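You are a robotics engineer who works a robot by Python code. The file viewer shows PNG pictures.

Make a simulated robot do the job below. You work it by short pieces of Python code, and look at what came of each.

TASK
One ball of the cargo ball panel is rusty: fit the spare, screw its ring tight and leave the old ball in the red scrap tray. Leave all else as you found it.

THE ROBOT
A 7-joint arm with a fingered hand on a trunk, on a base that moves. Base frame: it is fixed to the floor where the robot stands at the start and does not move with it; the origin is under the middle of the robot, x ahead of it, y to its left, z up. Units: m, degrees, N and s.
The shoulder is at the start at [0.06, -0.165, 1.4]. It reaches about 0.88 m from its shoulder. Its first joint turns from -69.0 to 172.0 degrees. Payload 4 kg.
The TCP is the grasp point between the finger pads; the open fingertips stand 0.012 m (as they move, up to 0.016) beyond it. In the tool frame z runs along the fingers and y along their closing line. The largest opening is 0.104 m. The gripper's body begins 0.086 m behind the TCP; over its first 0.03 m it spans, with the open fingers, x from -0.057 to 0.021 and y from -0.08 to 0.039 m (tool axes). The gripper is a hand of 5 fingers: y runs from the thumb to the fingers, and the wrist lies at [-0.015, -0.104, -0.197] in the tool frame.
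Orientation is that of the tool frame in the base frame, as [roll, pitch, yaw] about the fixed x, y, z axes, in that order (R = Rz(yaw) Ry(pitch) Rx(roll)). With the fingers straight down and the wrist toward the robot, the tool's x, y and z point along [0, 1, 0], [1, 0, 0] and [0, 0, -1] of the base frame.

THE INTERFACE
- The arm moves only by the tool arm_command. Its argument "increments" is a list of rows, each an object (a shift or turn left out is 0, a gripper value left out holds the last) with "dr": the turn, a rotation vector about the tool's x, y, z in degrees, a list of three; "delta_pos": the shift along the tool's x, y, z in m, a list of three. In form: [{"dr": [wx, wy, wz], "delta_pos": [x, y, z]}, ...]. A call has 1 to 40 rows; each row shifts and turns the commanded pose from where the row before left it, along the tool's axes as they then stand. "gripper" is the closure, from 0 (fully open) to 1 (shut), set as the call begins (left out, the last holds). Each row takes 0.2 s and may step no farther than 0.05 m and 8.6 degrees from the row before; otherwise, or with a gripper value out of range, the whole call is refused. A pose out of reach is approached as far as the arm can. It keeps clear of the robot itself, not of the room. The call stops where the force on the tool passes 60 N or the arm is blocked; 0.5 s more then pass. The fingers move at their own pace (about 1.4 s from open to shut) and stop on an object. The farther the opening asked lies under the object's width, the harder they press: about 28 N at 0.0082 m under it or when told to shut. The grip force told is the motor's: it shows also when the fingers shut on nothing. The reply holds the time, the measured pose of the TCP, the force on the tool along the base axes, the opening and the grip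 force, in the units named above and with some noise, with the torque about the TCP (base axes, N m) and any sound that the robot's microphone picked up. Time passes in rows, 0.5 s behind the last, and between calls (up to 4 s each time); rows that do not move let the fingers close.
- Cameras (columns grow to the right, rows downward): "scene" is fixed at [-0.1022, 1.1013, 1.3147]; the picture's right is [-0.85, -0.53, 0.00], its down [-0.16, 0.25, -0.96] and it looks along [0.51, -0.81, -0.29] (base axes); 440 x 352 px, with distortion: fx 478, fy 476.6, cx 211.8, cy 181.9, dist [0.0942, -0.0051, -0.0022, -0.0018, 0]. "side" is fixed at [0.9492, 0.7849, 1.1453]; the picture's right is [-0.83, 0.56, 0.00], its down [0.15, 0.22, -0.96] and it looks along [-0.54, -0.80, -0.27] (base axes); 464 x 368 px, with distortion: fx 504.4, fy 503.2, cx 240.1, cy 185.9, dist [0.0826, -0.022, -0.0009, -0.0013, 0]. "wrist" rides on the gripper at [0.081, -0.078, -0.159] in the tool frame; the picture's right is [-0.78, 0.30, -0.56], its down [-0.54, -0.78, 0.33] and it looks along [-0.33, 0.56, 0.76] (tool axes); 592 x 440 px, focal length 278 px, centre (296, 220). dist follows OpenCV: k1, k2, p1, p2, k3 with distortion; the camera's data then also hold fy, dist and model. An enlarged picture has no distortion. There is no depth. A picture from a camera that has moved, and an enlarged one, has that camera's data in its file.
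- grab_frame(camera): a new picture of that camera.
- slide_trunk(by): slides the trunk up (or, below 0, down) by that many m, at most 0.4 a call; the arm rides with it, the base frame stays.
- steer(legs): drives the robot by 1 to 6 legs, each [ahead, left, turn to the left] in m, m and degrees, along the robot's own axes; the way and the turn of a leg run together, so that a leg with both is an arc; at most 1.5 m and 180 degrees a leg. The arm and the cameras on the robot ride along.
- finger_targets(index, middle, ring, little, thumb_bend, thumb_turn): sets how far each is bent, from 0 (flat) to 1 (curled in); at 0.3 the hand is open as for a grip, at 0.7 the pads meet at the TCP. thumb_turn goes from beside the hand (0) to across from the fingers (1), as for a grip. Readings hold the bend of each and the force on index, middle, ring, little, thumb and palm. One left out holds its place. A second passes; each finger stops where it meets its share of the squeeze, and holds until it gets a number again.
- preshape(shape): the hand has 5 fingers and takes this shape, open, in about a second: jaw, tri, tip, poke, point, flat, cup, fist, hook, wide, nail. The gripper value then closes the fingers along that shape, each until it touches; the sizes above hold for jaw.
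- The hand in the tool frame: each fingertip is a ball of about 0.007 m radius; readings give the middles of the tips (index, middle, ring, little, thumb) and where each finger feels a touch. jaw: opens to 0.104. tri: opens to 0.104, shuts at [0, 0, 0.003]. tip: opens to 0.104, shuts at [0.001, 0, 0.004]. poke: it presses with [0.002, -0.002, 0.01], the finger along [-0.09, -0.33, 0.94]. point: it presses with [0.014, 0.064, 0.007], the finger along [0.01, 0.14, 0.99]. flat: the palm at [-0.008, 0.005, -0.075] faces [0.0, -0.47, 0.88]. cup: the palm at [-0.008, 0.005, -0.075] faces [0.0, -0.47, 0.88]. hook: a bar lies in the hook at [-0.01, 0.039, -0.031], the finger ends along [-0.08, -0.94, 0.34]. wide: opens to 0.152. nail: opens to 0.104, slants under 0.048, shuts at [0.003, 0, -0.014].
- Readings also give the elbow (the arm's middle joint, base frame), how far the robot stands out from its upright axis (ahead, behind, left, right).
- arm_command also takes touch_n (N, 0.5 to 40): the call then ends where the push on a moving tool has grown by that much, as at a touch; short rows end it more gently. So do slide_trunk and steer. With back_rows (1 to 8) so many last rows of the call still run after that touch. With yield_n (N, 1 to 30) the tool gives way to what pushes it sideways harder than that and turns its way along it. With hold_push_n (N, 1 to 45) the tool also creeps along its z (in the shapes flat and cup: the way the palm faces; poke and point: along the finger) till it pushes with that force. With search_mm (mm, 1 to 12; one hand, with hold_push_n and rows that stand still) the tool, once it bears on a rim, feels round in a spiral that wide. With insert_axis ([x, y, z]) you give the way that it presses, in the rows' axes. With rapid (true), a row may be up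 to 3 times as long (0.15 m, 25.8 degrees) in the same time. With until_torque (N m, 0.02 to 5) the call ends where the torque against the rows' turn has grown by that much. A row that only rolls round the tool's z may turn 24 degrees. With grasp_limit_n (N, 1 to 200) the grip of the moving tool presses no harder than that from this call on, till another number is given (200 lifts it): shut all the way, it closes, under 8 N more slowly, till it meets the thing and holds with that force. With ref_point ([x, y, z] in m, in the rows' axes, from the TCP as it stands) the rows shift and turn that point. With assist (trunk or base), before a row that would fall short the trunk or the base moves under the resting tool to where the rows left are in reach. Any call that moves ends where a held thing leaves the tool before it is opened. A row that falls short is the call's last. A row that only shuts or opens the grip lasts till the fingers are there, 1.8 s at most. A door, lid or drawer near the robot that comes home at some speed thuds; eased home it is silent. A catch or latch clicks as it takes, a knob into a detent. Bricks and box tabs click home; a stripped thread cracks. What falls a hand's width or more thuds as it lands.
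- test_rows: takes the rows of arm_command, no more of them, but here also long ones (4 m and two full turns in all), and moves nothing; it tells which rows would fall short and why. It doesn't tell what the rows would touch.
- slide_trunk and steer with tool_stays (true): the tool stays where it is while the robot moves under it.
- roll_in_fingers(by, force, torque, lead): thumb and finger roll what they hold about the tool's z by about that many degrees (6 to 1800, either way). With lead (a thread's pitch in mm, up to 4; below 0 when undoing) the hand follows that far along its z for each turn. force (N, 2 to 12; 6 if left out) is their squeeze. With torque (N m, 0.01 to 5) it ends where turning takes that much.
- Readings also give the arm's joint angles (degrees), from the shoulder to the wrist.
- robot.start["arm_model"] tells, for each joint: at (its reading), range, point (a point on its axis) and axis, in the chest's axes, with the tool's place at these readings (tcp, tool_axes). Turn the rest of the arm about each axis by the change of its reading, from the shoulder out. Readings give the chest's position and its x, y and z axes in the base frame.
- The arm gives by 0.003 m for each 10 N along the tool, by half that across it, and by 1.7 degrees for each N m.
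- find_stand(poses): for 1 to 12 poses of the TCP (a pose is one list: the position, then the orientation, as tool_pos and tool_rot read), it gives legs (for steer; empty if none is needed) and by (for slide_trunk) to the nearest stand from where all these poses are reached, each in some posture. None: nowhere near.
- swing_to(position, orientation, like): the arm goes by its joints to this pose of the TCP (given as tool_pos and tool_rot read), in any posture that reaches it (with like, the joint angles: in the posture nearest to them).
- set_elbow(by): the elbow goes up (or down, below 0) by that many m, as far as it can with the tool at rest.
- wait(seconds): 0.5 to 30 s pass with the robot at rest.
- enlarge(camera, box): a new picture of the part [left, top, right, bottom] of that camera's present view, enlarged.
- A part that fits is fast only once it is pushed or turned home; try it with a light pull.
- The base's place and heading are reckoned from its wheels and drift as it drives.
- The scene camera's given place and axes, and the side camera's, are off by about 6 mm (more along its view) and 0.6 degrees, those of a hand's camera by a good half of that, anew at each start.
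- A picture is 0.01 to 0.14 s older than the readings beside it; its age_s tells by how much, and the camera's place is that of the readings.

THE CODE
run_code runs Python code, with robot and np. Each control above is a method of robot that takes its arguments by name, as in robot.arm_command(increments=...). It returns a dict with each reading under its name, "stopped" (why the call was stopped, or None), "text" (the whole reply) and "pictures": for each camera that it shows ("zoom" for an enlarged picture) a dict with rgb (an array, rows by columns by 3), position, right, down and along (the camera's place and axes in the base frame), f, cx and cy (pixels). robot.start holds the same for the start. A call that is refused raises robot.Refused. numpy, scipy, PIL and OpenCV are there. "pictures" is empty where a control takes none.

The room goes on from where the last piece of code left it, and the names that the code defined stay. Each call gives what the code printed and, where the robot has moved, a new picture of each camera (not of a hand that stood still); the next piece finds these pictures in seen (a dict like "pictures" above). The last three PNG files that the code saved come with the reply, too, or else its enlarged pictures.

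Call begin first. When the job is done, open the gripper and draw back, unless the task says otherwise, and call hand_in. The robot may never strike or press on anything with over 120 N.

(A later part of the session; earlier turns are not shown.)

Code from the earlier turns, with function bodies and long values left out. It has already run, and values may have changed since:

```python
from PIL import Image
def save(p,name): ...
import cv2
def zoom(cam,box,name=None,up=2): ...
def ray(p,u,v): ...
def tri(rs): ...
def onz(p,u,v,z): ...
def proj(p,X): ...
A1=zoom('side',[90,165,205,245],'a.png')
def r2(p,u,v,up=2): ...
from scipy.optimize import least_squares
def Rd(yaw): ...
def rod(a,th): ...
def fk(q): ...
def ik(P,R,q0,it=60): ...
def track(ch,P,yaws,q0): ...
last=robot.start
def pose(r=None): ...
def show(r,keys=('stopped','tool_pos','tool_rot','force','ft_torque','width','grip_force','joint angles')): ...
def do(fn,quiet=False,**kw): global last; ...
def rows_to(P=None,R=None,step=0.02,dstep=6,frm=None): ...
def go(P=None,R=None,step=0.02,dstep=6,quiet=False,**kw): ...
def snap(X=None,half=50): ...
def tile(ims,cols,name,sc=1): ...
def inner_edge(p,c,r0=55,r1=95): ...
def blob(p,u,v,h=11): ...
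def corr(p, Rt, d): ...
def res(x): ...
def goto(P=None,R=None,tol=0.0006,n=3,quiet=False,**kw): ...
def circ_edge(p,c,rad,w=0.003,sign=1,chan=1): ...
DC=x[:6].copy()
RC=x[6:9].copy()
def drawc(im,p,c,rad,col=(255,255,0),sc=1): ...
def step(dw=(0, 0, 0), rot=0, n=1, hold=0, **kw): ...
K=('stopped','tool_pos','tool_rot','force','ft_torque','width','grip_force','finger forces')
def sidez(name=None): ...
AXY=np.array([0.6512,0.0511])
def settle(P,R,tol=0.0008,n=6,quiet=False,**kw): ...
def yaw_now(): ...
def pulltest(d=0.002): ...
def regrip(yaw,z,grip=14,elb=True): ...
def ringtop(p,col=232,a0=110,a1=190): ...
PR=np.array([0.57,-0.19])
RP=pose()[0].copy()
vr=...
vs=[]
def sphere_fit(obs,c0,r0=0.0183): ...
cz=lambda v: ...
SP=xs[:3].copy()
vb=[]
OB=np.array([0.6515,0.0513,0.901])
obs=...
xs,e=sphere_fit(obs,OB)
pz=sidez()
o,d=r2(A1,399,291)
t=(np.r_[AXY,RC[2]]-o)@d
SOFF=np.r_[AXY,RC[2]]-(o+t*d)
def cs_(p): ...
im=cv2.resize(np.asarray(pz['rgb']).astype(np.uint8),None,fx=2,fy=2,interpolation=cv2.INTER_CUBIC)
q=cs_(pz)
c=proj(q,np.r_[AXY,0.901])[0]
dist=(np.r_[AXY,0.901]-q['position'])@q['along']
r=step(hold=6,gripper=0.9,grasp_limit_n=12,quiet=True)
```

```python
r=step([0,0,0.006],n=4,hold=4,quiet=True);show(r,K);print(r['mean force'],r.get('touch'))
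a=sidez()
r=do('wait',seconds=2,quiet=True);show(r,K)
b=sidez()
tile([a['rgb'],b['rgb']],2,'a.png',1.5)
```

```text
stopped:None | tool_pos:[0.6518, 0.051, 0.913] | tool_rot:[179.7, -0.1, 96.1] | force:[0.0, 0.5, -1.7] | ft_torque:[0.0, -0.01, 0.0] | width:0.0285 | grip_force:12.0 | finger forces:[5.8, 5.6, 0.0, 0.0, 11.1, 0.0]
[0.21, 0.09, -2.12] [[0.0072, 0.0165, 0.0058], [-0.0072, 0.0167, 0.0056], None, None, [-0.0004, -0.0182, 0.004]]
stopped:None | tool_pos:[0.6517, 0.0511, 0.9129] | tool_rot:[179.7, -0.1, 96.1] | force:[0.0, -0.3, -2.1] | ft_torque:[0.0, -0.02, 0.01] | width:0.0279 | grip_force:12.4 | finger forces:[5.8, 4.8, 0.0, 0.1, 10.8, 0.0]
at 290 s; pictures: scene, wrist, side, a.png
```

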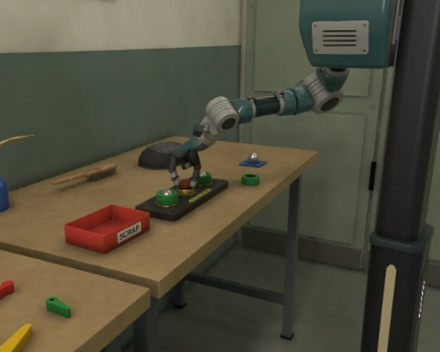

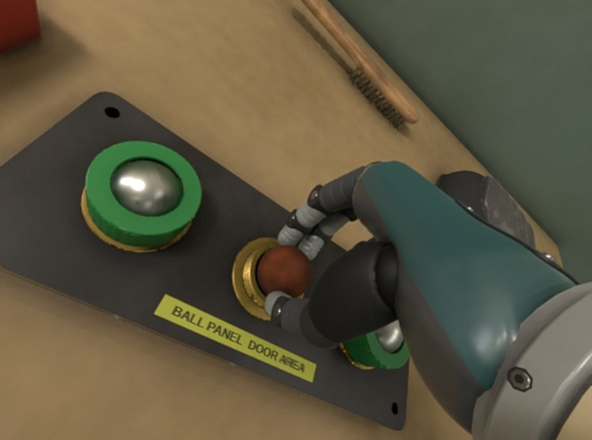

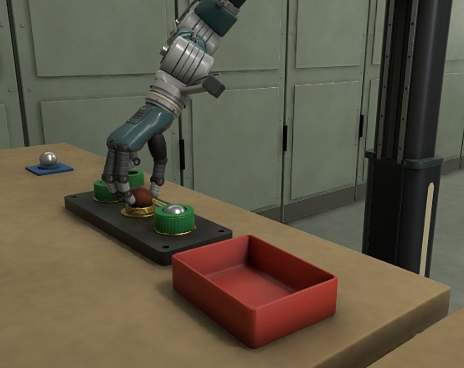

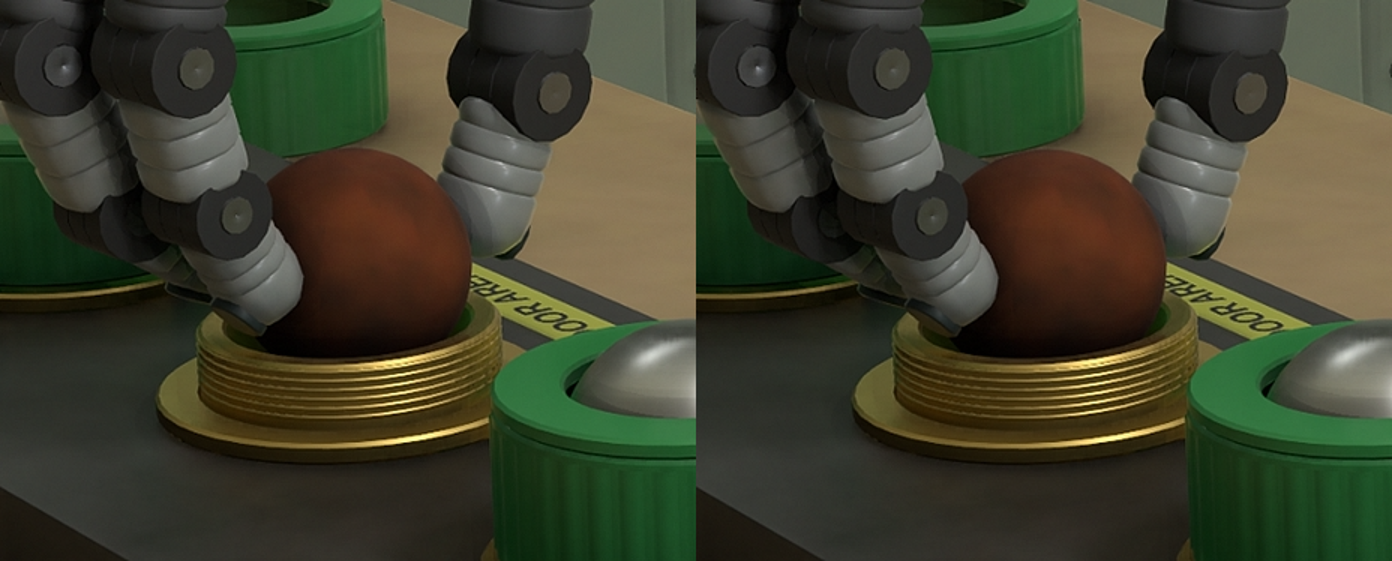

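```python
TR=np.array([0.651,0.352])
def wchk(r): print('   w',r['width'],r['finger forces'],r.get('touch'))
rows=rows_to([TR[0],TR[1],0.968],Rd(130),frm=(np.r_[AXY,0.968],Rd(96)))
t=robot.test_rows(increments=[{'delta_pos':[0,0,-0.055]}]+rows+[{'delta_pos':[0,0,0.082]}])['text'];print(t)
if t.startswith('every row'):
    r=step([0,0,0.055],n=8);wchk(r)
    r=go([TR[0],TR[1],0.968],Rd(130),step=0.018);wchk(r)
    a=snap()
    r=go([TR[0],TR[1],0.90],Rd(130),step=0.01);wchk(r)
    r=step([0,0,-0.022],n=15,touch_n=2);wchk(r)
    r=do('wait',seconds=0.5,quiet=True);print(r['mean force'])
    zoom('side',[160,190,350,360],'a.png');save(a['full'],'b.png')
```

```text
every row is in reach
fingertips at the last pose, as now bent (base frame): [[0.661, 0.373, 0.883], [0.674, 0.36, 0.883], [0.664, 0.331, 0.953], [0.67, 0.321, 0.957], [0.633, 0.338, 0.884]]
stopped:None | tool_pos:[0.6524, 0.0523, 0.9691] | tool_rot:[179.7, -0.1, 96.1] | force:[-0.6, -0.7, -1.7] | ft_torque:[0.05, 0.02, 0.0] | width:0.028 | grip_force:11.9 | joint angles:[34.9, 36.0, -65.9, 110.3, 13.7, -72.7, 61.8]
   w 0.028 [5.9, 5.1, 0.1, 0.1, 11.0, 0.0] [[0.0064, 0.017, 0.0049], [-0.0074, 0.017, 0.005], None, None, [0.0004, -0.0188, 0.0034]]
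stopped:None | tool_pos:[0.651, 0.353, 0.9669] | tool_rot:[-179.7, 0.1, 129.7] | force:[0.2, -0.4, -2.4] | ft_torque:[0.03, 0.0, -0.01] | width:0.0284 | grip_force:12.2 | joint angles:[50.0, -2.9, -80.9, 75.5, 25.0, -60.2, 41.8]
   w 0.0284 [6.5, 6.0, 0.1, 0.1, 11.1, 0.1] [[0.0063, 0.0164, 0.0052], [-0.0069, 0.0164, 0.0053], None, None, [-0.0002, -0.0193, 0.0044]]
stopped:None | tool_pos:[0.6504, 0.3525, 0.901] | tool_rot:[179.8, -0.1, 130.3] | force:[0.7, -0.4, -2.3] | ft_torque:[-0.02, 0.01, -0.01] | width:0.0272 | grip_force:11.7 | joint angles:[47.8, -4.7, -86.6, 65.5, 23.2, -49.4, 43.9]
   w 0.0272 [6.1, 5.4, 0.1, 0.0, 10.6, 0.0] [[0.0077, 0.0176, 0.0049], [-0.006, 0.0177, 0.0047], None, None, [0.0012, -0.0193, 0.0042]]
stopped:stopped in row 8: the force on the tool changed by as much as was asked; the commanded pose now lies on the row's line, as far along as the tool got | tool_pos:[0.6501, 0.351, 0.893] | tool_rot:[179.8, -0.1, 130.3] | force:[-0.2, -0.2, -1.5] | ft_torque:[0.01, -0.02, 0.0] | width:0.0282 | grip_force:11.6 | joint angles:[47.0, -5.1, -86.8, 63.9, 22.5, -48.2, 43.9]
   w 0.0282 [6.5, 5.8, 0.0, 0.0, 11.2, 0.0] [[0.0066, 0.0175, 0.0044], [-0.0055, 0.0169, 0.0048], None, None, [0.0007, -0.0186, 0.0035]]
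[0.62, -0.38, -1.63]
at 300 s; pictures: scene, wrist, side, a.png, b.png
```

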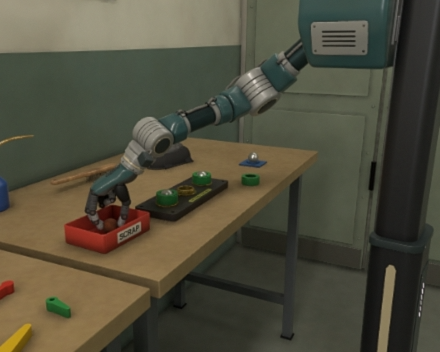

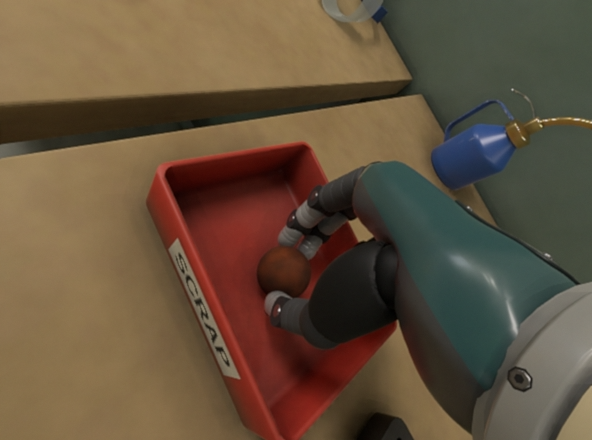

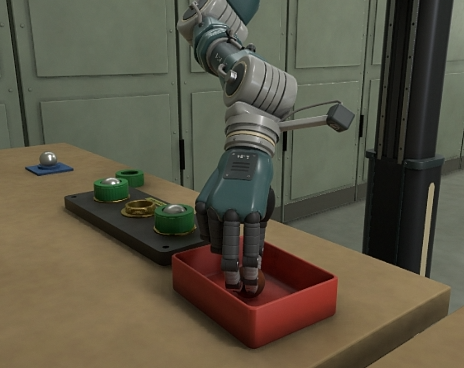

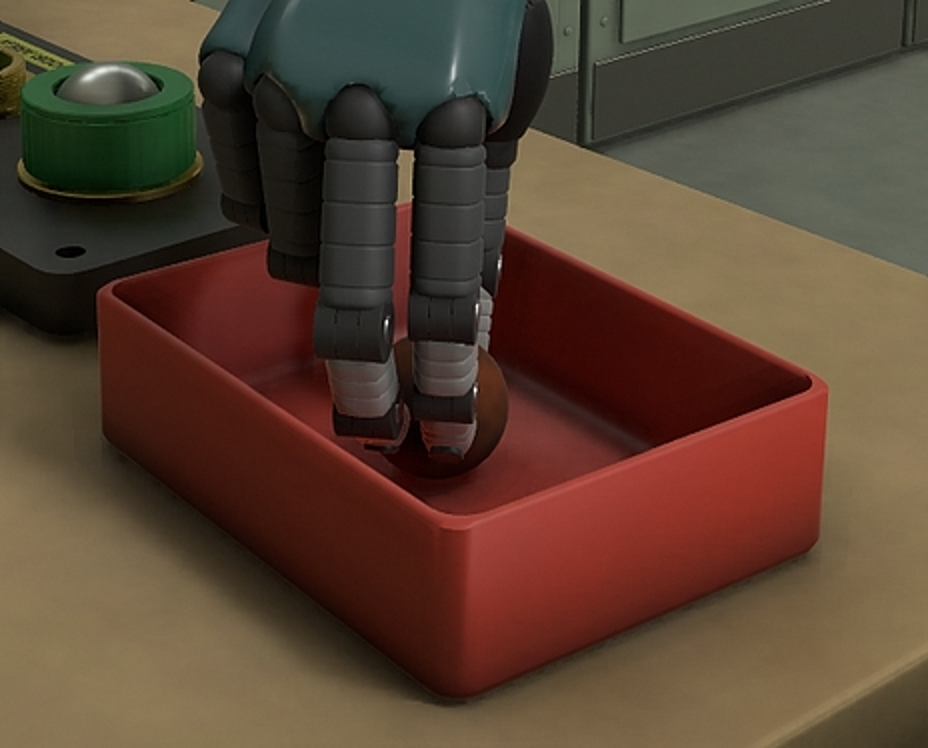

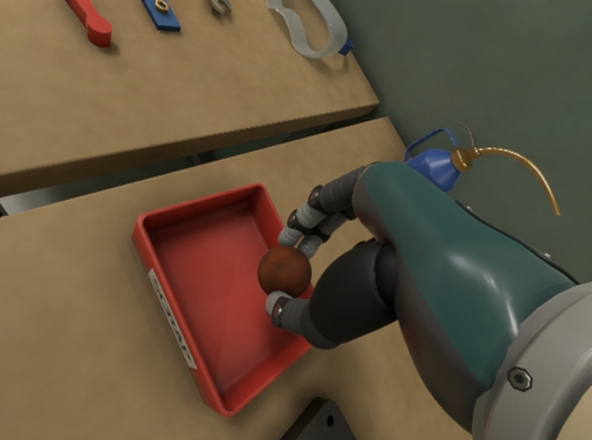

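```python
for k in range(3):
    r=step([0,0,-0.001],n=1,hold=3,quiet=True);print(r['tool_pos'],r['mean force'])
    if r['mean force'][2]>-0.6:break
r=step(hold=4,gripper=0.5)
r=step([0,0,0.085],n=8,hold=1)
```

```text
[0.6501, 0.3511, 0.893] [0.05, 0.04, -1.42]
[0.6503, 0.3507, 0.8928] [0.33, 0.0, 0.11]
stopped:None | tool_pos:[0.6493, 0.3531, 0.891] | tool_rot:[179.8, -0.1, 130.3] | force:[0.0, 0.3, 0.5] | ft_torque:[0.01, 0.02, 0.0] | width:0.0516 | grip_force:0.0 | joint angles:[46.9, -5.2, -86.8, 63.6, 22.4, -47.9, 43.8]
stopped:None | tool_pos:[0.6495, 0.3504, 0.9741] | tool_rot:[179.8, -0.1, 130.3] | force:[-0.1, -0.8, 0.2] | ft_torque:[0.02, -0.02, 0.0] | width:0.0516 | grip_force:0.0 | joint angles:[55.2, -1.7, -87.0, 77.3, 28.7, -58.5, 47.1]
at 306 s; pictures: scene, wrist, side
```

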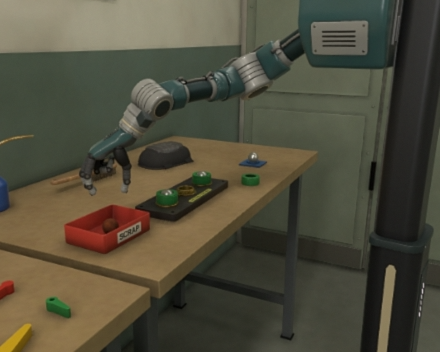

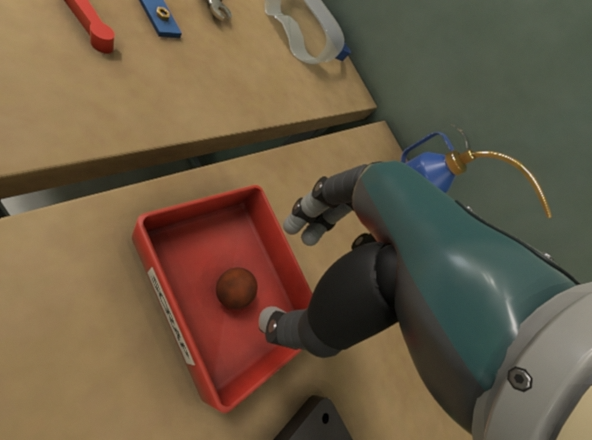

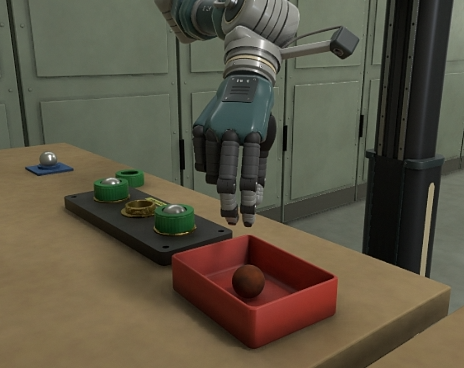

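```python
r=go([0.68,0.02,0.975],Rd(110),step=0.03)
do('set_elbow',by=-0.04)
vk=snap(np.r_[AXY,0.895],45)
r=go([SP[0],SP[1],0.975],Rd(76),step=0.03)
r=settle(np.r_[SP[:2],0.935],Rd(76),tol=0.0015)
v=snap(SP,50);vs.append(v)
tile([vk['zoom']['rgb'],v['zoom']['rgb']],2,'a.png')
B1=zoom('side',[15,125,90,185],'b.png')
print(B1['f'])
```

```text
stopped:None | tool_pos:[0.6788, 0.0207, 0.9781] | tool_rot:[-179.9, -0.1, 109.7] | force:[0.7, 0.1, -0.7] | ft_torque:[0.0, -0.01, 0.0] | width:0.0516 | grip_force:0.0 | joint angles:[51.5, 45.1, -81.1, 106.6, 29.0, -54.6, 54.1]
stopped:None | tool_pos:[0.6792, 0.0204, 0.9778] | tool_rot:[-179.9, -0.1, 109.7] | force:[-0.1, -0.3, 0.2] | ft_torque:[0.01, -0.03, 0.01] | width:0.0516 | grip_force:0.0 | joint angles:[41.3, 43.0, -67.7, 106.3, 28.3, -58.4, 45.4]
stopped:None | tool_pos:[0.6775, -0.4062, 0.9741] | tool_rot:[179.7, 0.0, 76.2] | force:[-0.2, -0.9, -0.9] | ft_torque:[-0.01, 0.02, 0.0] | width:0.0516 | grip_force:0.1 | joint angles:[33.1, 75.1, -59.3, 81.1, 57.8, -29.6, 34.3]
stopped:None | tool_pos:[0.6778, -0.4083, 0.935] | tool_rot:[-179.9, 0.0, 75.8] | force:[-0.5, 0.2, 0.3] | ft_torque:[0.01, 0.01, -0.01] | width:0.0516 | grip_force:0.0 | joint angles:[31.3, 71.0, -60.0, 75.3, 57.0, -26.3, 33.2]
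3159.9
at 317 s; pictures: scene, wrist, side, a.png, b.png
```

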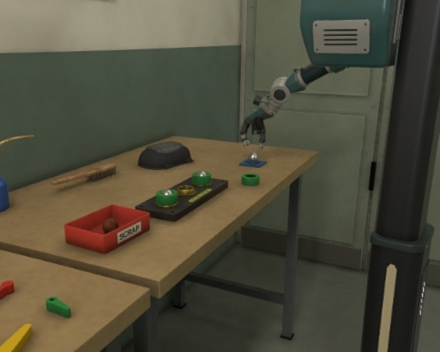

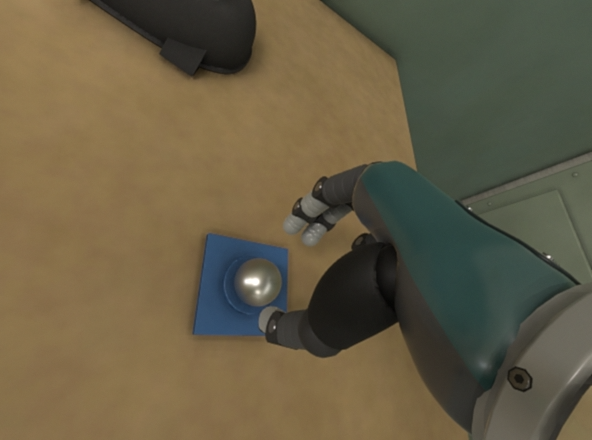

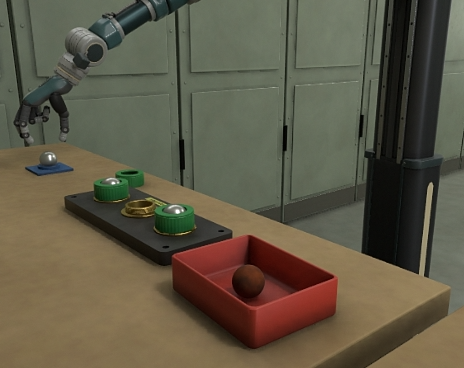

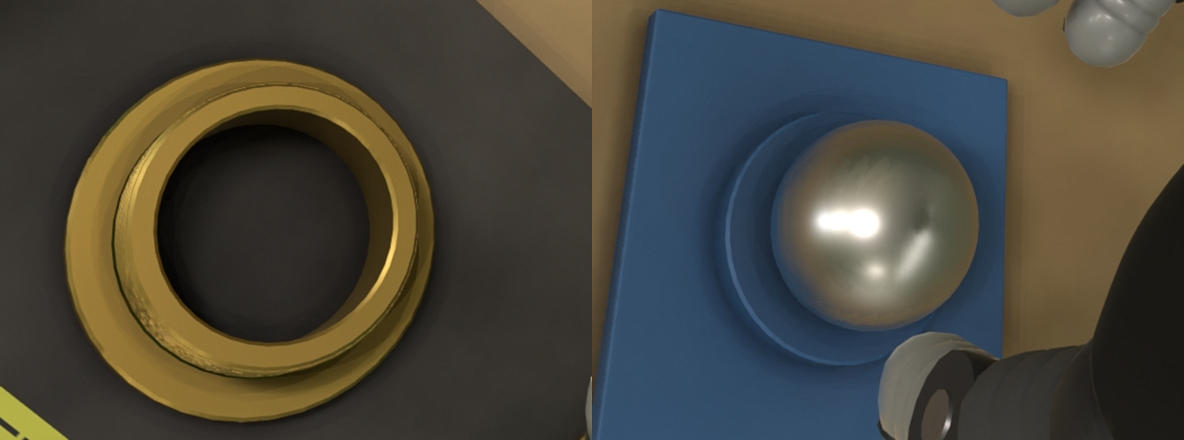

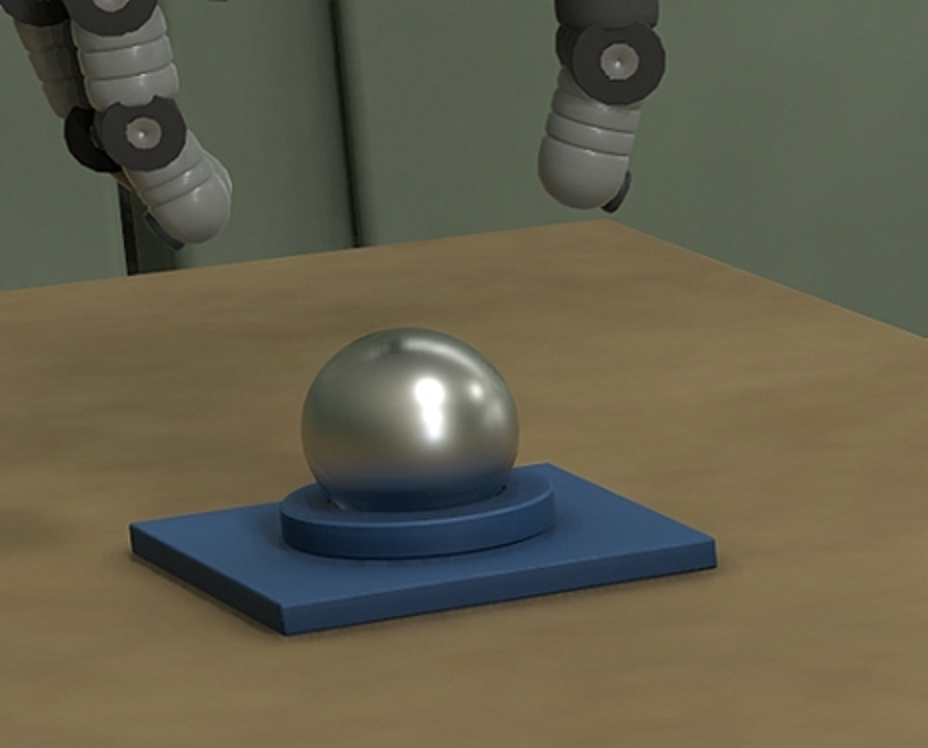

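```python
obs=[(cz(vs[0]),[(209,228),(374,226),(295,143),(290,311)]),(cz(vs[1]),[(195,226),(384,220),(296,129),(286,321)]),(cz(vs[2]),[(179,240),(396,226),(298,130),(278,341)]),(cz(vs[3]),[(179,228),(387,220),(287,120),(276,331)])]
xs,e=sphere_fit(obs,SP);print(xs,e);SP=xs[:3].copy();SP[2]=0.8858
r=settle(np.r_[SP[:2],0.8922],Rd(76),tol=0.0009,step=0.005,touch_n=4)
r=step(hold=6,gripper=0.9,grasp_limit_n=12,quiet=True);show(r,K);print(r['fingertips'],r.get('touch'),r['mean force'])
a=zoom('side',[15,125,90,185])
r=step([0,0,0.006],n=4,hold=3,quiet=True);show(r,K);print(r['mean force'],r.get('touch'))
b=zoom('side',[15,125,90,185])
tile([a['rgb'],b['rgb']],2,'a.png',1.5)
```

```text
[ 0.6763 -0.4073  0.8865  0.0188] 0.7062665541620933
stopped:None | tool_pos:[0.6763, -0.4076, 0.8922] | tool_rot:[-179.9, 0.2, 76.1] | force:[-0.3, -0.2, 0.8] | ft_torque:[-0.01, -0.03, 0.01] | width:0.0516 | grip_force:0.0 | joint angles:[29.4, 65.8, -60.3, 68.6, 55.5, -22.3, 32.1]
stopped:None | tool_pos:[0.6768, -0.4077, 0.8922] | tool_rot:[-179.9, 0.2, 76.1] | force:[1.8, -0.4, 0.0] | ft_torque:[0.03, 0.02, 0.01] | width:0.0293 | grip_force:12.3 | finger forces:[5.7, 5.9, 0.0, 0.0, 10.5, 0.0]
[[0.0106, 0.0212, 0.0044], [-0.0089, 0.022, 0.0049], [-0.0247, -0.0051, -0.0653], [-0.0355, -0.0061, -0.0698], [0.0, -0.0242, 0.0033]] [[0.0082, 0.0179, 0.0052], [-0.0068, 0.0179, 0.0052], None, None, [-0.0004, -0.0191, 0.0047]] [0.97, -0.18, 0.25]
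stopped:None | tool_pos:[0.6753, -0.4081, 0.8963] | tool_rot:[-179.9, 0.2, 76.1] | force:[0.9, -0.5, -2.2] | ft_torque:[0.02, -0.02, 0.0] | width:0.0285 | grip_force:12.3 | finger forces:[5.2, 5.5, 0.0, 0.0, 11.0, 0.0]
[-0.12, 0.17, -2.51] [[0.0071, 0.0167, 0.0051], [-0.0079, 0.0168, 0.0055], None, None, [0.0004, -0.0186, 0.0042]]
at 324 s; pictures: scene, wrist, side, a.png
```

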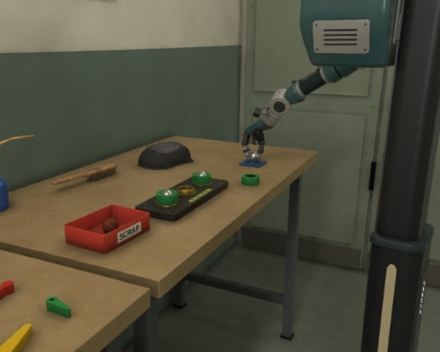

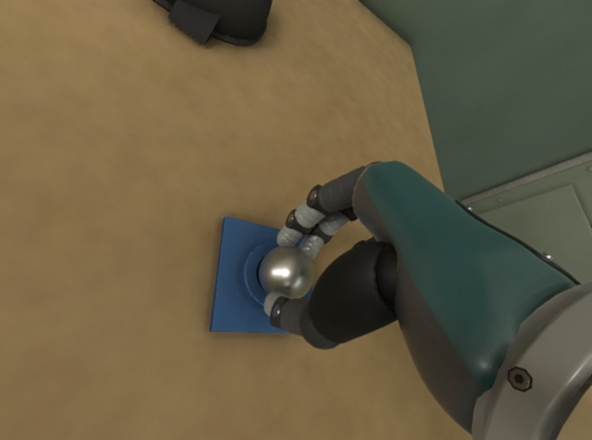

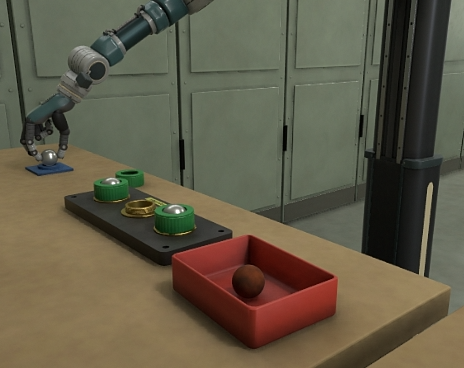

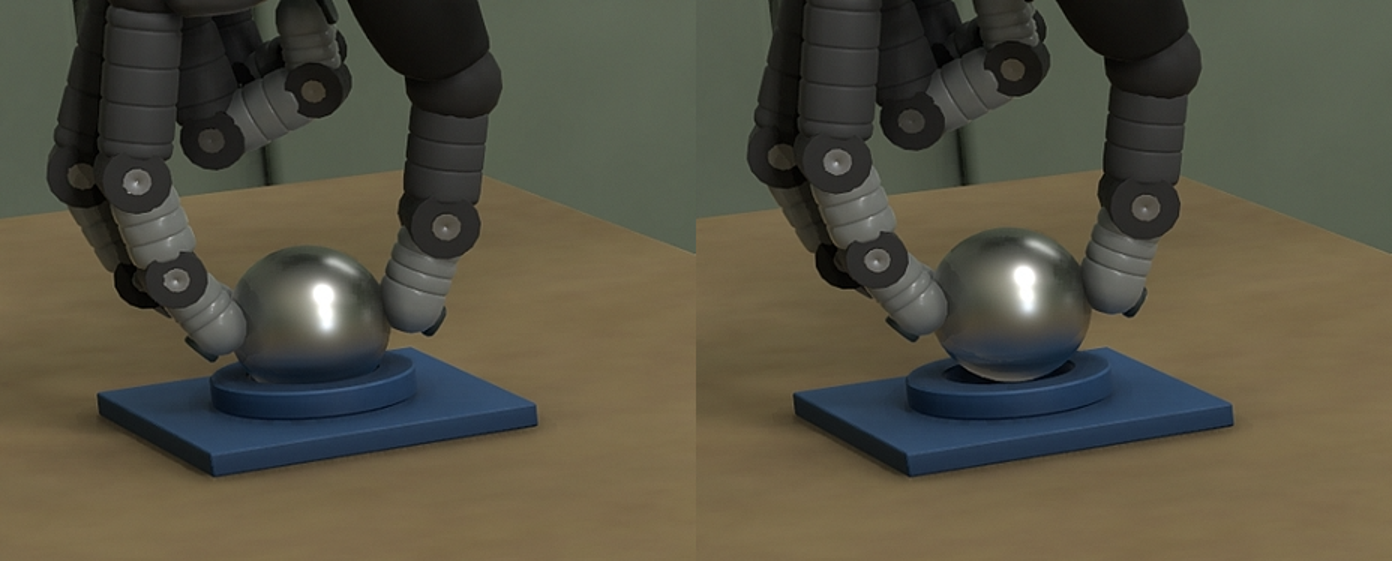

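```python
r=step([0,0,0.075],n=10);wchk(r)
r=go([AXY[0],AXY[1],0.97],Rd(96),step=0.018);wchk(r)
r=settle(np.r_[AXY,0.926],Rd(96),tol=0.0009,step=0.008);wchk(r)
a=sidez(); b=zoom('scene',[160,165,215,210])
tile([a['rgb'],b['rgb']],2,'a.png',1.5)
```

```text
stopped:None | tool_pos:[0.6737, -0.4085, 0.9731] | tool_rot:[180.0, 0.2, 76.0] | force:[0.8, 0.9, -1.9] | ft_torque:[-0.03, 0.01, -0.01] | width:0.0298 | grip_force:11.9 | joint angles:[31.4, 75.2, -57.5, 81.3, 57.5, -29.9, 34.2]
   w 0.0298 [5.1, 5.6, 0.0, 0.0, 10.6, 0.1] [[0.0067, 0.0163, 0.0047], [-0.0072, 0.016, 0.0047], None, None, [-0.0012, -0.0188, 0.0051]]
stopped:None | tool_pos:[0.6522, 0.0515, 0.972] | tool_rot:[-179.6, -0.5, 96.2] | force:[0.2, -0.6, -2.3] | ft_torque:[-0.02, 0.0, 0.01] | width:0.0297 | grip_force:12.5 | joint angles:[36.2, 36.4, -66.5, 110.4, 15.4, -72.9, 62.2]
   w 0.0297 [5.9, 5.8, 0.1, 0.0, 10.6, 0.1] [[0.0068, 0.0164, 0.005], [-0.008, 0.017, 0.0049], None, None, [-0.0001, -0.0185, 0.0041]]
stopped:None | tool_pos:[0.6514, 0.0503, 0.9259] | tool_rot:[179.9, -0.1, 96.1] | force:[0.1, 0.0, -2.7] | ft_torque:[-0.01, 0.0, 0.0] | width:0.028 | grip_force:11.9 | joint angles:[33.0, 35.1, -68.5, 104.3, 10.2, -66.6, 63.8]
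   w 0.028 [5.7, 5.4, 0.0, 0.1, 10.4, 0.0] [[0.0068, 0.0155, 0.0051], [-0.0078, 0.0181, 0.0051], None, None, [-0.0015, -0.0196, 0.0042]]
at 338 s; pictures: scene, wrist, side, a.png
```

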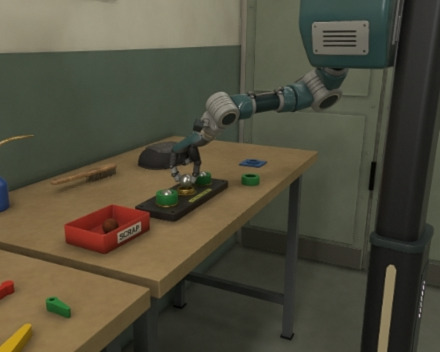

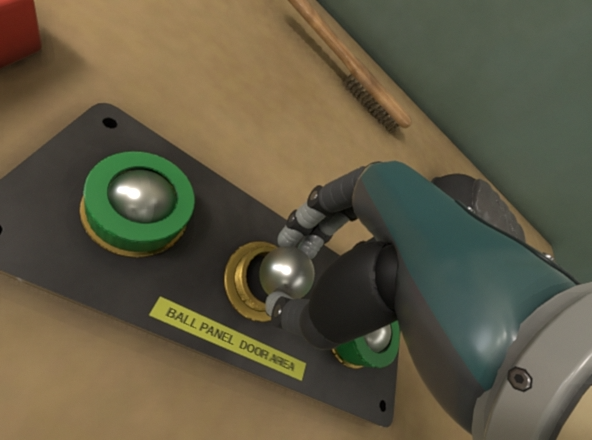

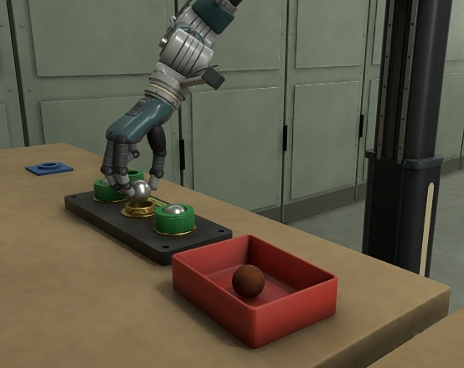

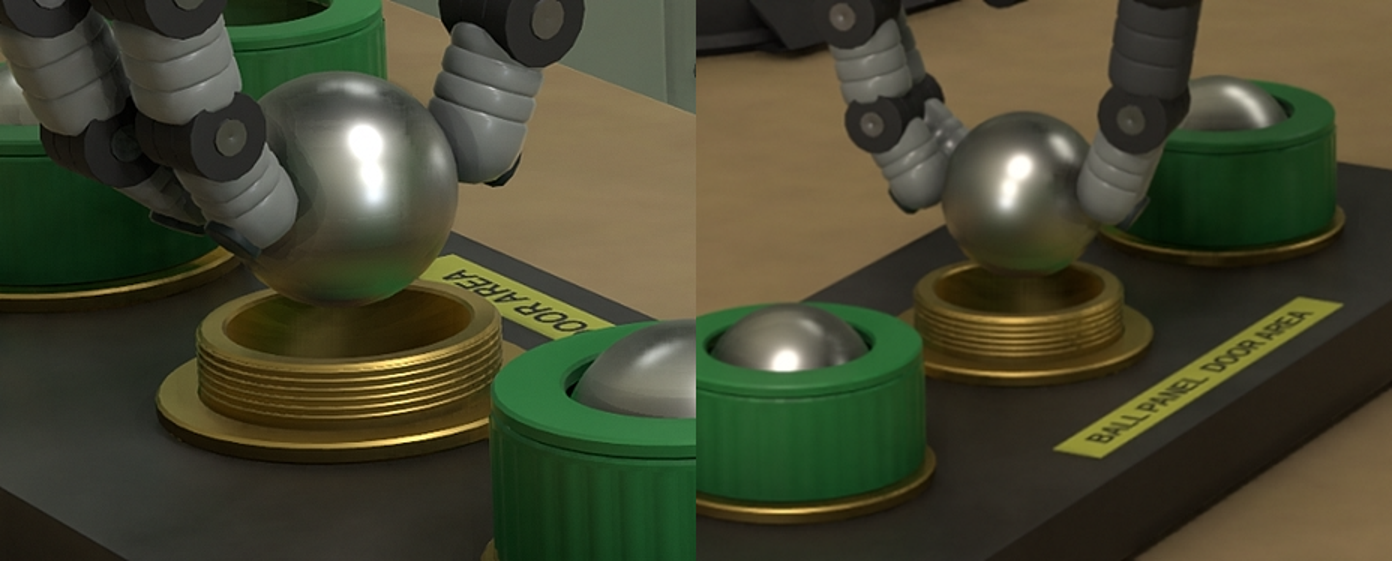

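```python
r=step([-0.0003,0.0006,-0.012],n=6,touch_n=3);wchk(r)
if not r['stopped']:
    r=step([0,0,-0.008],n=10,touch_n=2.5);wchk(r)
r=do('wait',seconds=0.5,quiet=True);print(r['mean force'])
a=sidez(); b=zoom('scene',[160,165,215,210])
tile([a['rgb'],b['rgb']],2,'a.png',1.5)
```

```text
stopped:None | tool_pos:[0.6522, 0.0508, 0.9137] | tool_rot:[179.9, -0.1, 96.1] | force:[-0.1, 0.4, -1.3] | ft_torque:[-0.01, 0.01, -0.04] | width:0.0279 | grip_force:12.1 | joint angles:[32.3, 34.3, -68.8, 102.4, 9.1, -65.1, 64.0]
   w 0.0279 [5.8, 5.4, 0.1, 0.0, 10.4, 0.1] [[0.0074, 0.0157, 0.0053], [-0.0078, 0.0177, 0.0054], None, None, [-0.0011, -0.0191, 0.0039]]
stopped:stopped in row 9: the force on the tool changed by as much as was asked; the commanded pose now lies on the row's line, as far along as the tool got | tool_pos:[0.6516, 0.0502, 0.9095] | tool_rot:[179.9, -0.1, 96.1] | force:[0.0, 0.4, -2.0] | ft_torque:[-0.02, 0.0, 0.0] | width:0.028 | grip_force:11.9 | joint angles:[31.9, 34.2, -68.8, 101.8, 8.8, -64.5, 64.0]
   w 0.028 [5.9, 5.5, 0.1, 0.0, 10.9, 0.0] [[0.0074, 0.0157, 0.0053], [-0.0083, 0.0164, 0.0055], None, None, [0.0002, -0.0185, 0.0049]]
[0.13, 0.94, -1.71]
at 342 s; pictures: scene, wrist, side, a.png
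```

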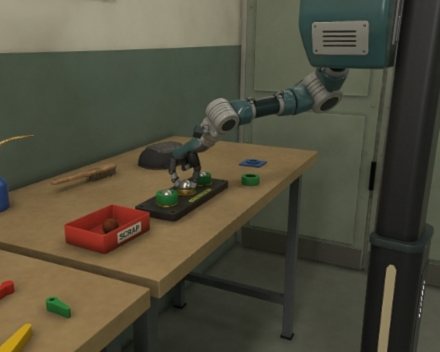

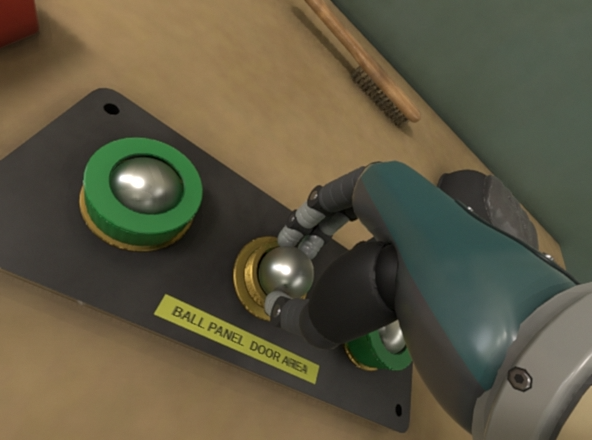

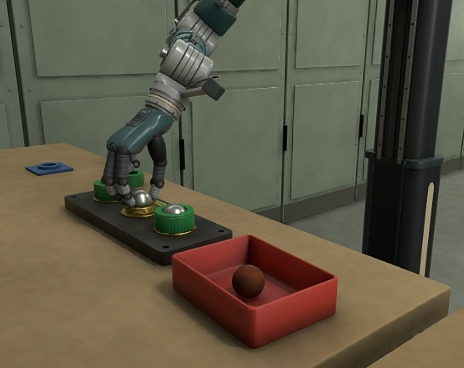

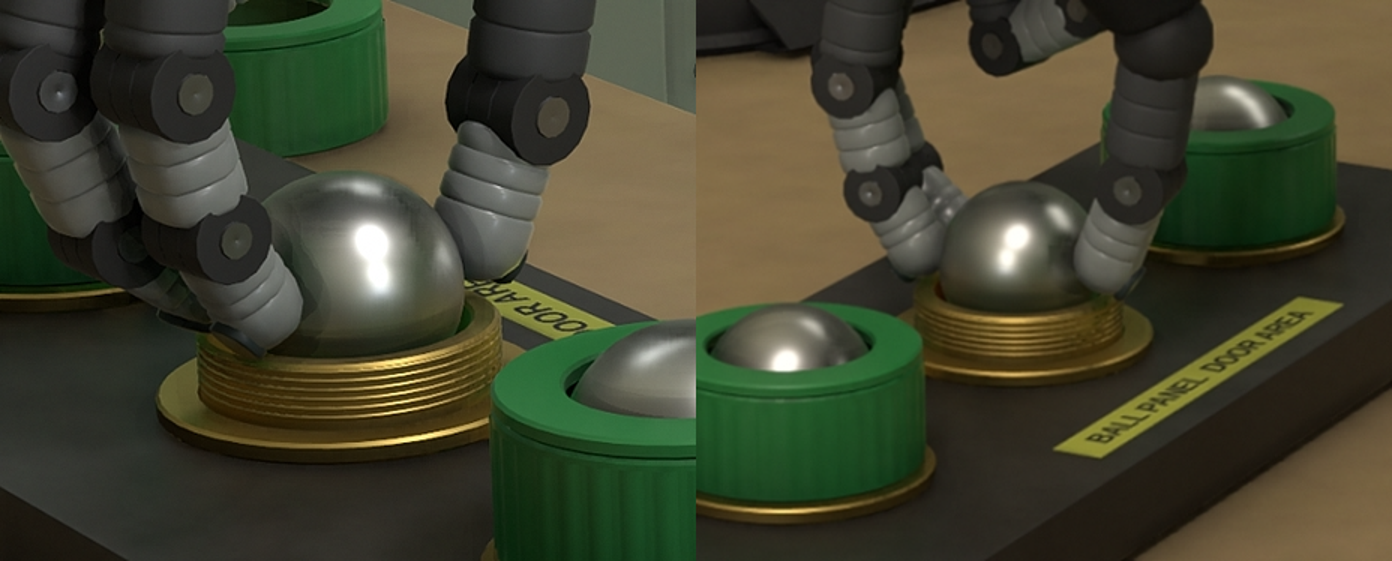

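```python
r=step(hold=4,gripper=0.48)
r=step([0,0,0.06],n=8,hold=1)
a=sidez()
r=go([PR[0],PR[1],0.97],Rd(150),step=0.02,gripper=0.25)
vr2=[vr]
do('wait',quiet=True,seconds=0.5);vr2.append(snap(np.r_[PR,0.885],55))
r=settle(np.r_[RP[:2],0.935],Rd(190),tol=0.0015)
vr2.append(snap(np.r_[PR,0.885],60))
ims=[]
for v in vr2:
    p=cz(v); c=np.r_[RP[:2],0.8865]
    for it in range(2):
        e=circ_edge(p,c,0.0181,0.004 if it==0 else 0.002)
        P=np.array([onz(p,u,w,c[2]) for u,w in e])
        f=lambda x:(np.linalg.norm(P[:,:2]-x[:2],axis=1)-x[2])*1000
        s=least_squares(f,[c[0],c[1],0.018],loss='soft_l1',f_scale=0.2,x_scale=0.001);c[:2]=s.x[:2]
    print(s.x,np.median(abs(s.fun)))
    im=np.asarray(p['rgb']).astype(np.uint8).copy();drawc(im,p,c,s.x[2]);ims.append(im)
tile(ims,3,'a.png');save(a,'b.png');print(RP)
```

```text
stopped:None | tool_pos:[0.6516, 0.0505, 0.9089] | tool_rot:[179.9, -0.1, 96.1] | force:[-0.4, -0.6, -0.6] | ft_torque:[-0.03, 0.02, 0.02] | width:0.0547 | grip_force:0.1 | joint angles:[31.8, 34.3, -68.8, 101.9, 8.7, -64.4, 64.1]
stopped:None | tool_pos:[0.6516, 0.0499, 0.9677] | tool_rot:[179.9, -0.1, 96.0] | force:[-0.7, 0.2, 0.4] | ft_torque:[-0.02, 0.02, -0.01] | width:0.0547 | grip_force:0.1 | joint angles:[34.8, 36.2, -65.9, 110.2, 13.6, -72.4, 61.9]
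stopped:None | tool_pos:[0.5683, -0.188, 0.9706] | tool_rot:[179.8, -0.2, 149.6] | force:[0.3, 0.4, 1.3] | ft_torque:[0.0, 0.0, -0.01] | width:0.0783 | grip_force:0.0 | joint angles:[41.8, 78.6, -76.8, 103.6, 107.4, -31.7, -57.3]
stopped:None | tool_pos:[0.5718, -0.1879, 0.9346] | tool_rot:[-179.9, 0.2, -169.8] | force:[-0.1, -0.5, -0.4] | ft_torque:[0.01, -0.01, 0.0] | width:0.0783 | grip_force:0.0 | joint angles:[44.9, 65.3, -75.5, 85.1, 115.0, -61.3, -99.6]
[ 0.5719 -0.1897  0.0179] 0.17081231650017437
[ 0.5723 -0.1894  0.0179] 0.06261130418583859
[ 0.5716 -0.1891  0.0179] 0.07362962641335041
[ 0.571  -0.1879  0.8782]
at 352 s; pictures: scene, wrist, side, a.png, b.png
```

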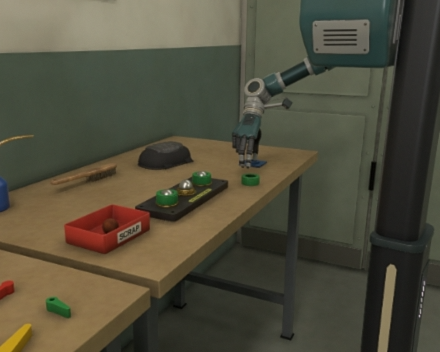

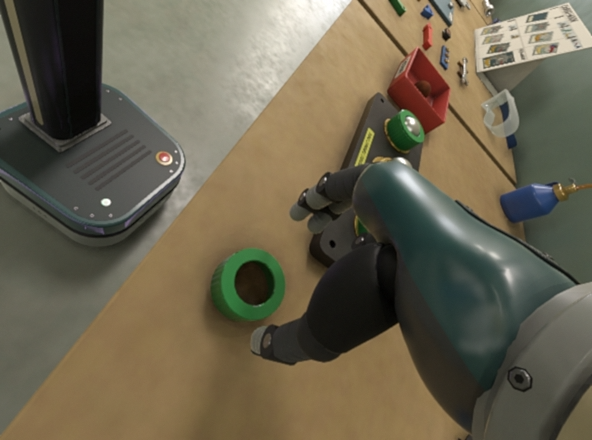

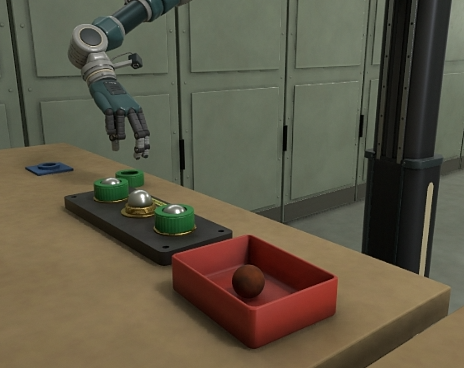

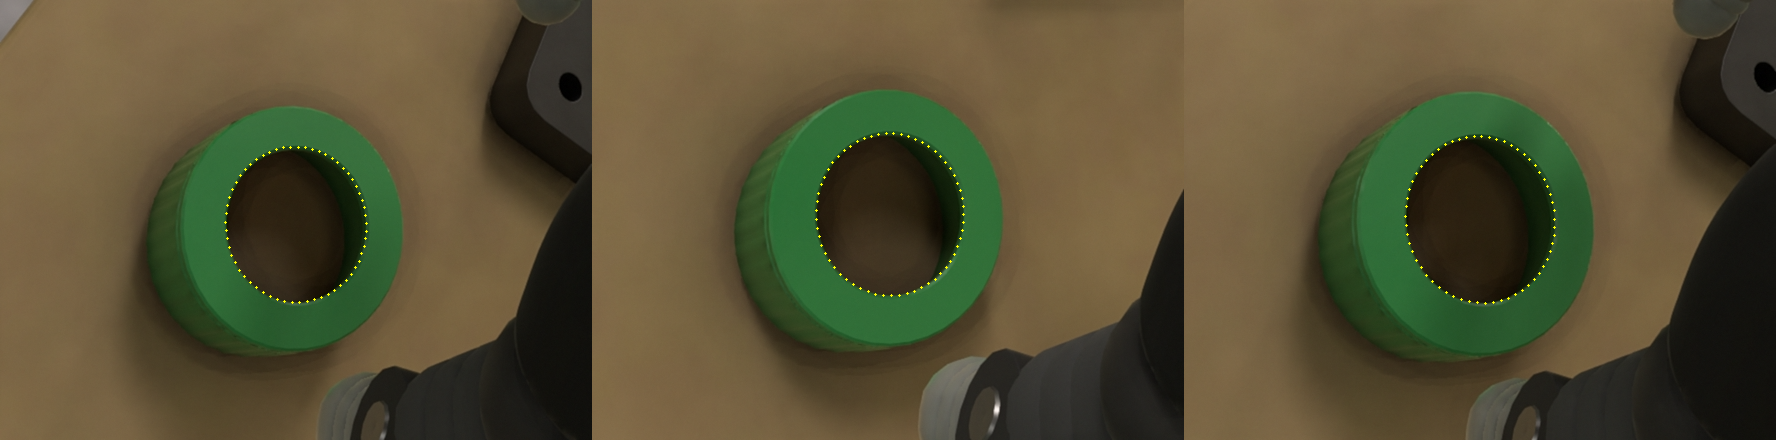

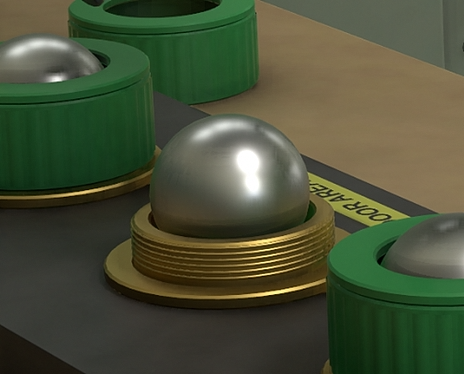

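```python
r=settle(np.array([0.5716,-0.1885,0.8782]),Rd(190),tol=0.0009,step=0.006,touch_n=4)
r=step(hold=6,gripper=0.7,grasp_limit_n=14,quiet=True);show(r,K);print(r['fingertips'],r.get('touch'),r['mean force'])
GP=pose()
r=step([0,0,0.01],n=4,quiet=True)
r=step([0,0,0.08],n=8);wchk(r)
r=go([AXY[0],AXY[1],0.97],Rd(240),step=0.018)
r=settle(np.r_[AXY,0.95],Rd(240),tol=0.0009,step=0.008);wchk(r)
zoom('side',[90,135,205,230],'a.png');zoom('scene',[145,140,225,210],'b.png');vh=snap(np.r_[AXY,0.955],60);tile([vh['zoom']['rgb']],1,'c.png',1.5)
```

```text
stopped:None | tool_pos:[0.5707, -0.1876, 0.8783] | tool_rot:[-179.9, 0.1, -169.8] | force:[0.4, -0.9, 0.9] | ft_torque:[0.03, 0.01, -0.01] | width:0.0783 | grip_force:0.0 | joint angles:[41.8, 59.9, -77.3, 76.4, 116.3, -58.3, -105.9]
stopped:None | tool_pos:[0.5708, -0.1876, 0.8783] | tool_rot:[-179.9, 0.2, -169.8] | force:[0.1, 0.2, -0.4] | ft_torque:[0.0, -0.03, 0.01] | width:0.0476 | grip_force:13.9 | finger forces:[6.5, 7.3, 0.1, 0.1, 13.8, 0.0]
[[0.0076, 0.0312, 0.0037], [-0.009, 0.0308, 0.0032], [-0.0253, -0.0051, -0.0659], [-0.0374, -0.0057, -0.0696], [0.0013, -0.0332, 0.003]] [[0.0065, 0.0263, 0.0037], [-0.0087, 0.0265, 0.0041], None, None, [0.0007, -0.0276, 0.0024]] [0.0, 0.1, -0.2]
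stopped:None | tool_pos:[0.5713, -0.188, 0.9684] | tool_rot:[-179.9, 0.2, -169.8] | force:[0.4, -0.5, 0.1] | ft_torque:[0.0, -0.01, 0.02] | width:0.0476 | grip_force:14.0 | joint angles:[46.7, 68.6, -73.8, 90.1, 114.6, -63.4, -95.9]
   w 0.0476 [6.5, 7.5, 0.0, 0.0, 13.8, 0.1] [[0.0071, 0.0263, 0.0045], [-0.0071, 0.0263, 0.0045], None, None, [-0.0005, -0.0267, 0.0029]]
stopped:None | tool_pos:[0.6521, 0.051, 0.9696] | tool_rot:[-180.0, -0.4, -120.2] | force:[-1.0, -0.5, -0.1] | ft_torque:[0.0, -0.01, 0.0] | width:0.0476 | grip_force:13.9 | joint angles:[63.4, 22.8, -84.1, 64.5, 104.4, -88.5, -112.0]
stopped:None | tool_pos:[0.6514, 0.0507, 0.9505] | tool_rot:[-179.8, 0.1, -119.7] | force:[0.3, -0.2, -0.2] | ft_torque:[-0.01, 0.0, 0.01] | width:0.0478 | grip_force:13.9 | joint angles:[61.7, 21.7, -84.2, 62.1, 103.1, -87.4, -114.2]
   w 0.0478 [5.3, 8.4, 0.0, 0.1, 13.4, 0.0] [[0.0075, 0.0264, 0.0036], [-0.0076, 0.0259, 0.0034], None, None, [0.0001, -0.029, 0.0027]]
at 371 s; pictures: scene, wrist, side, a.png, b.png, c.png
```

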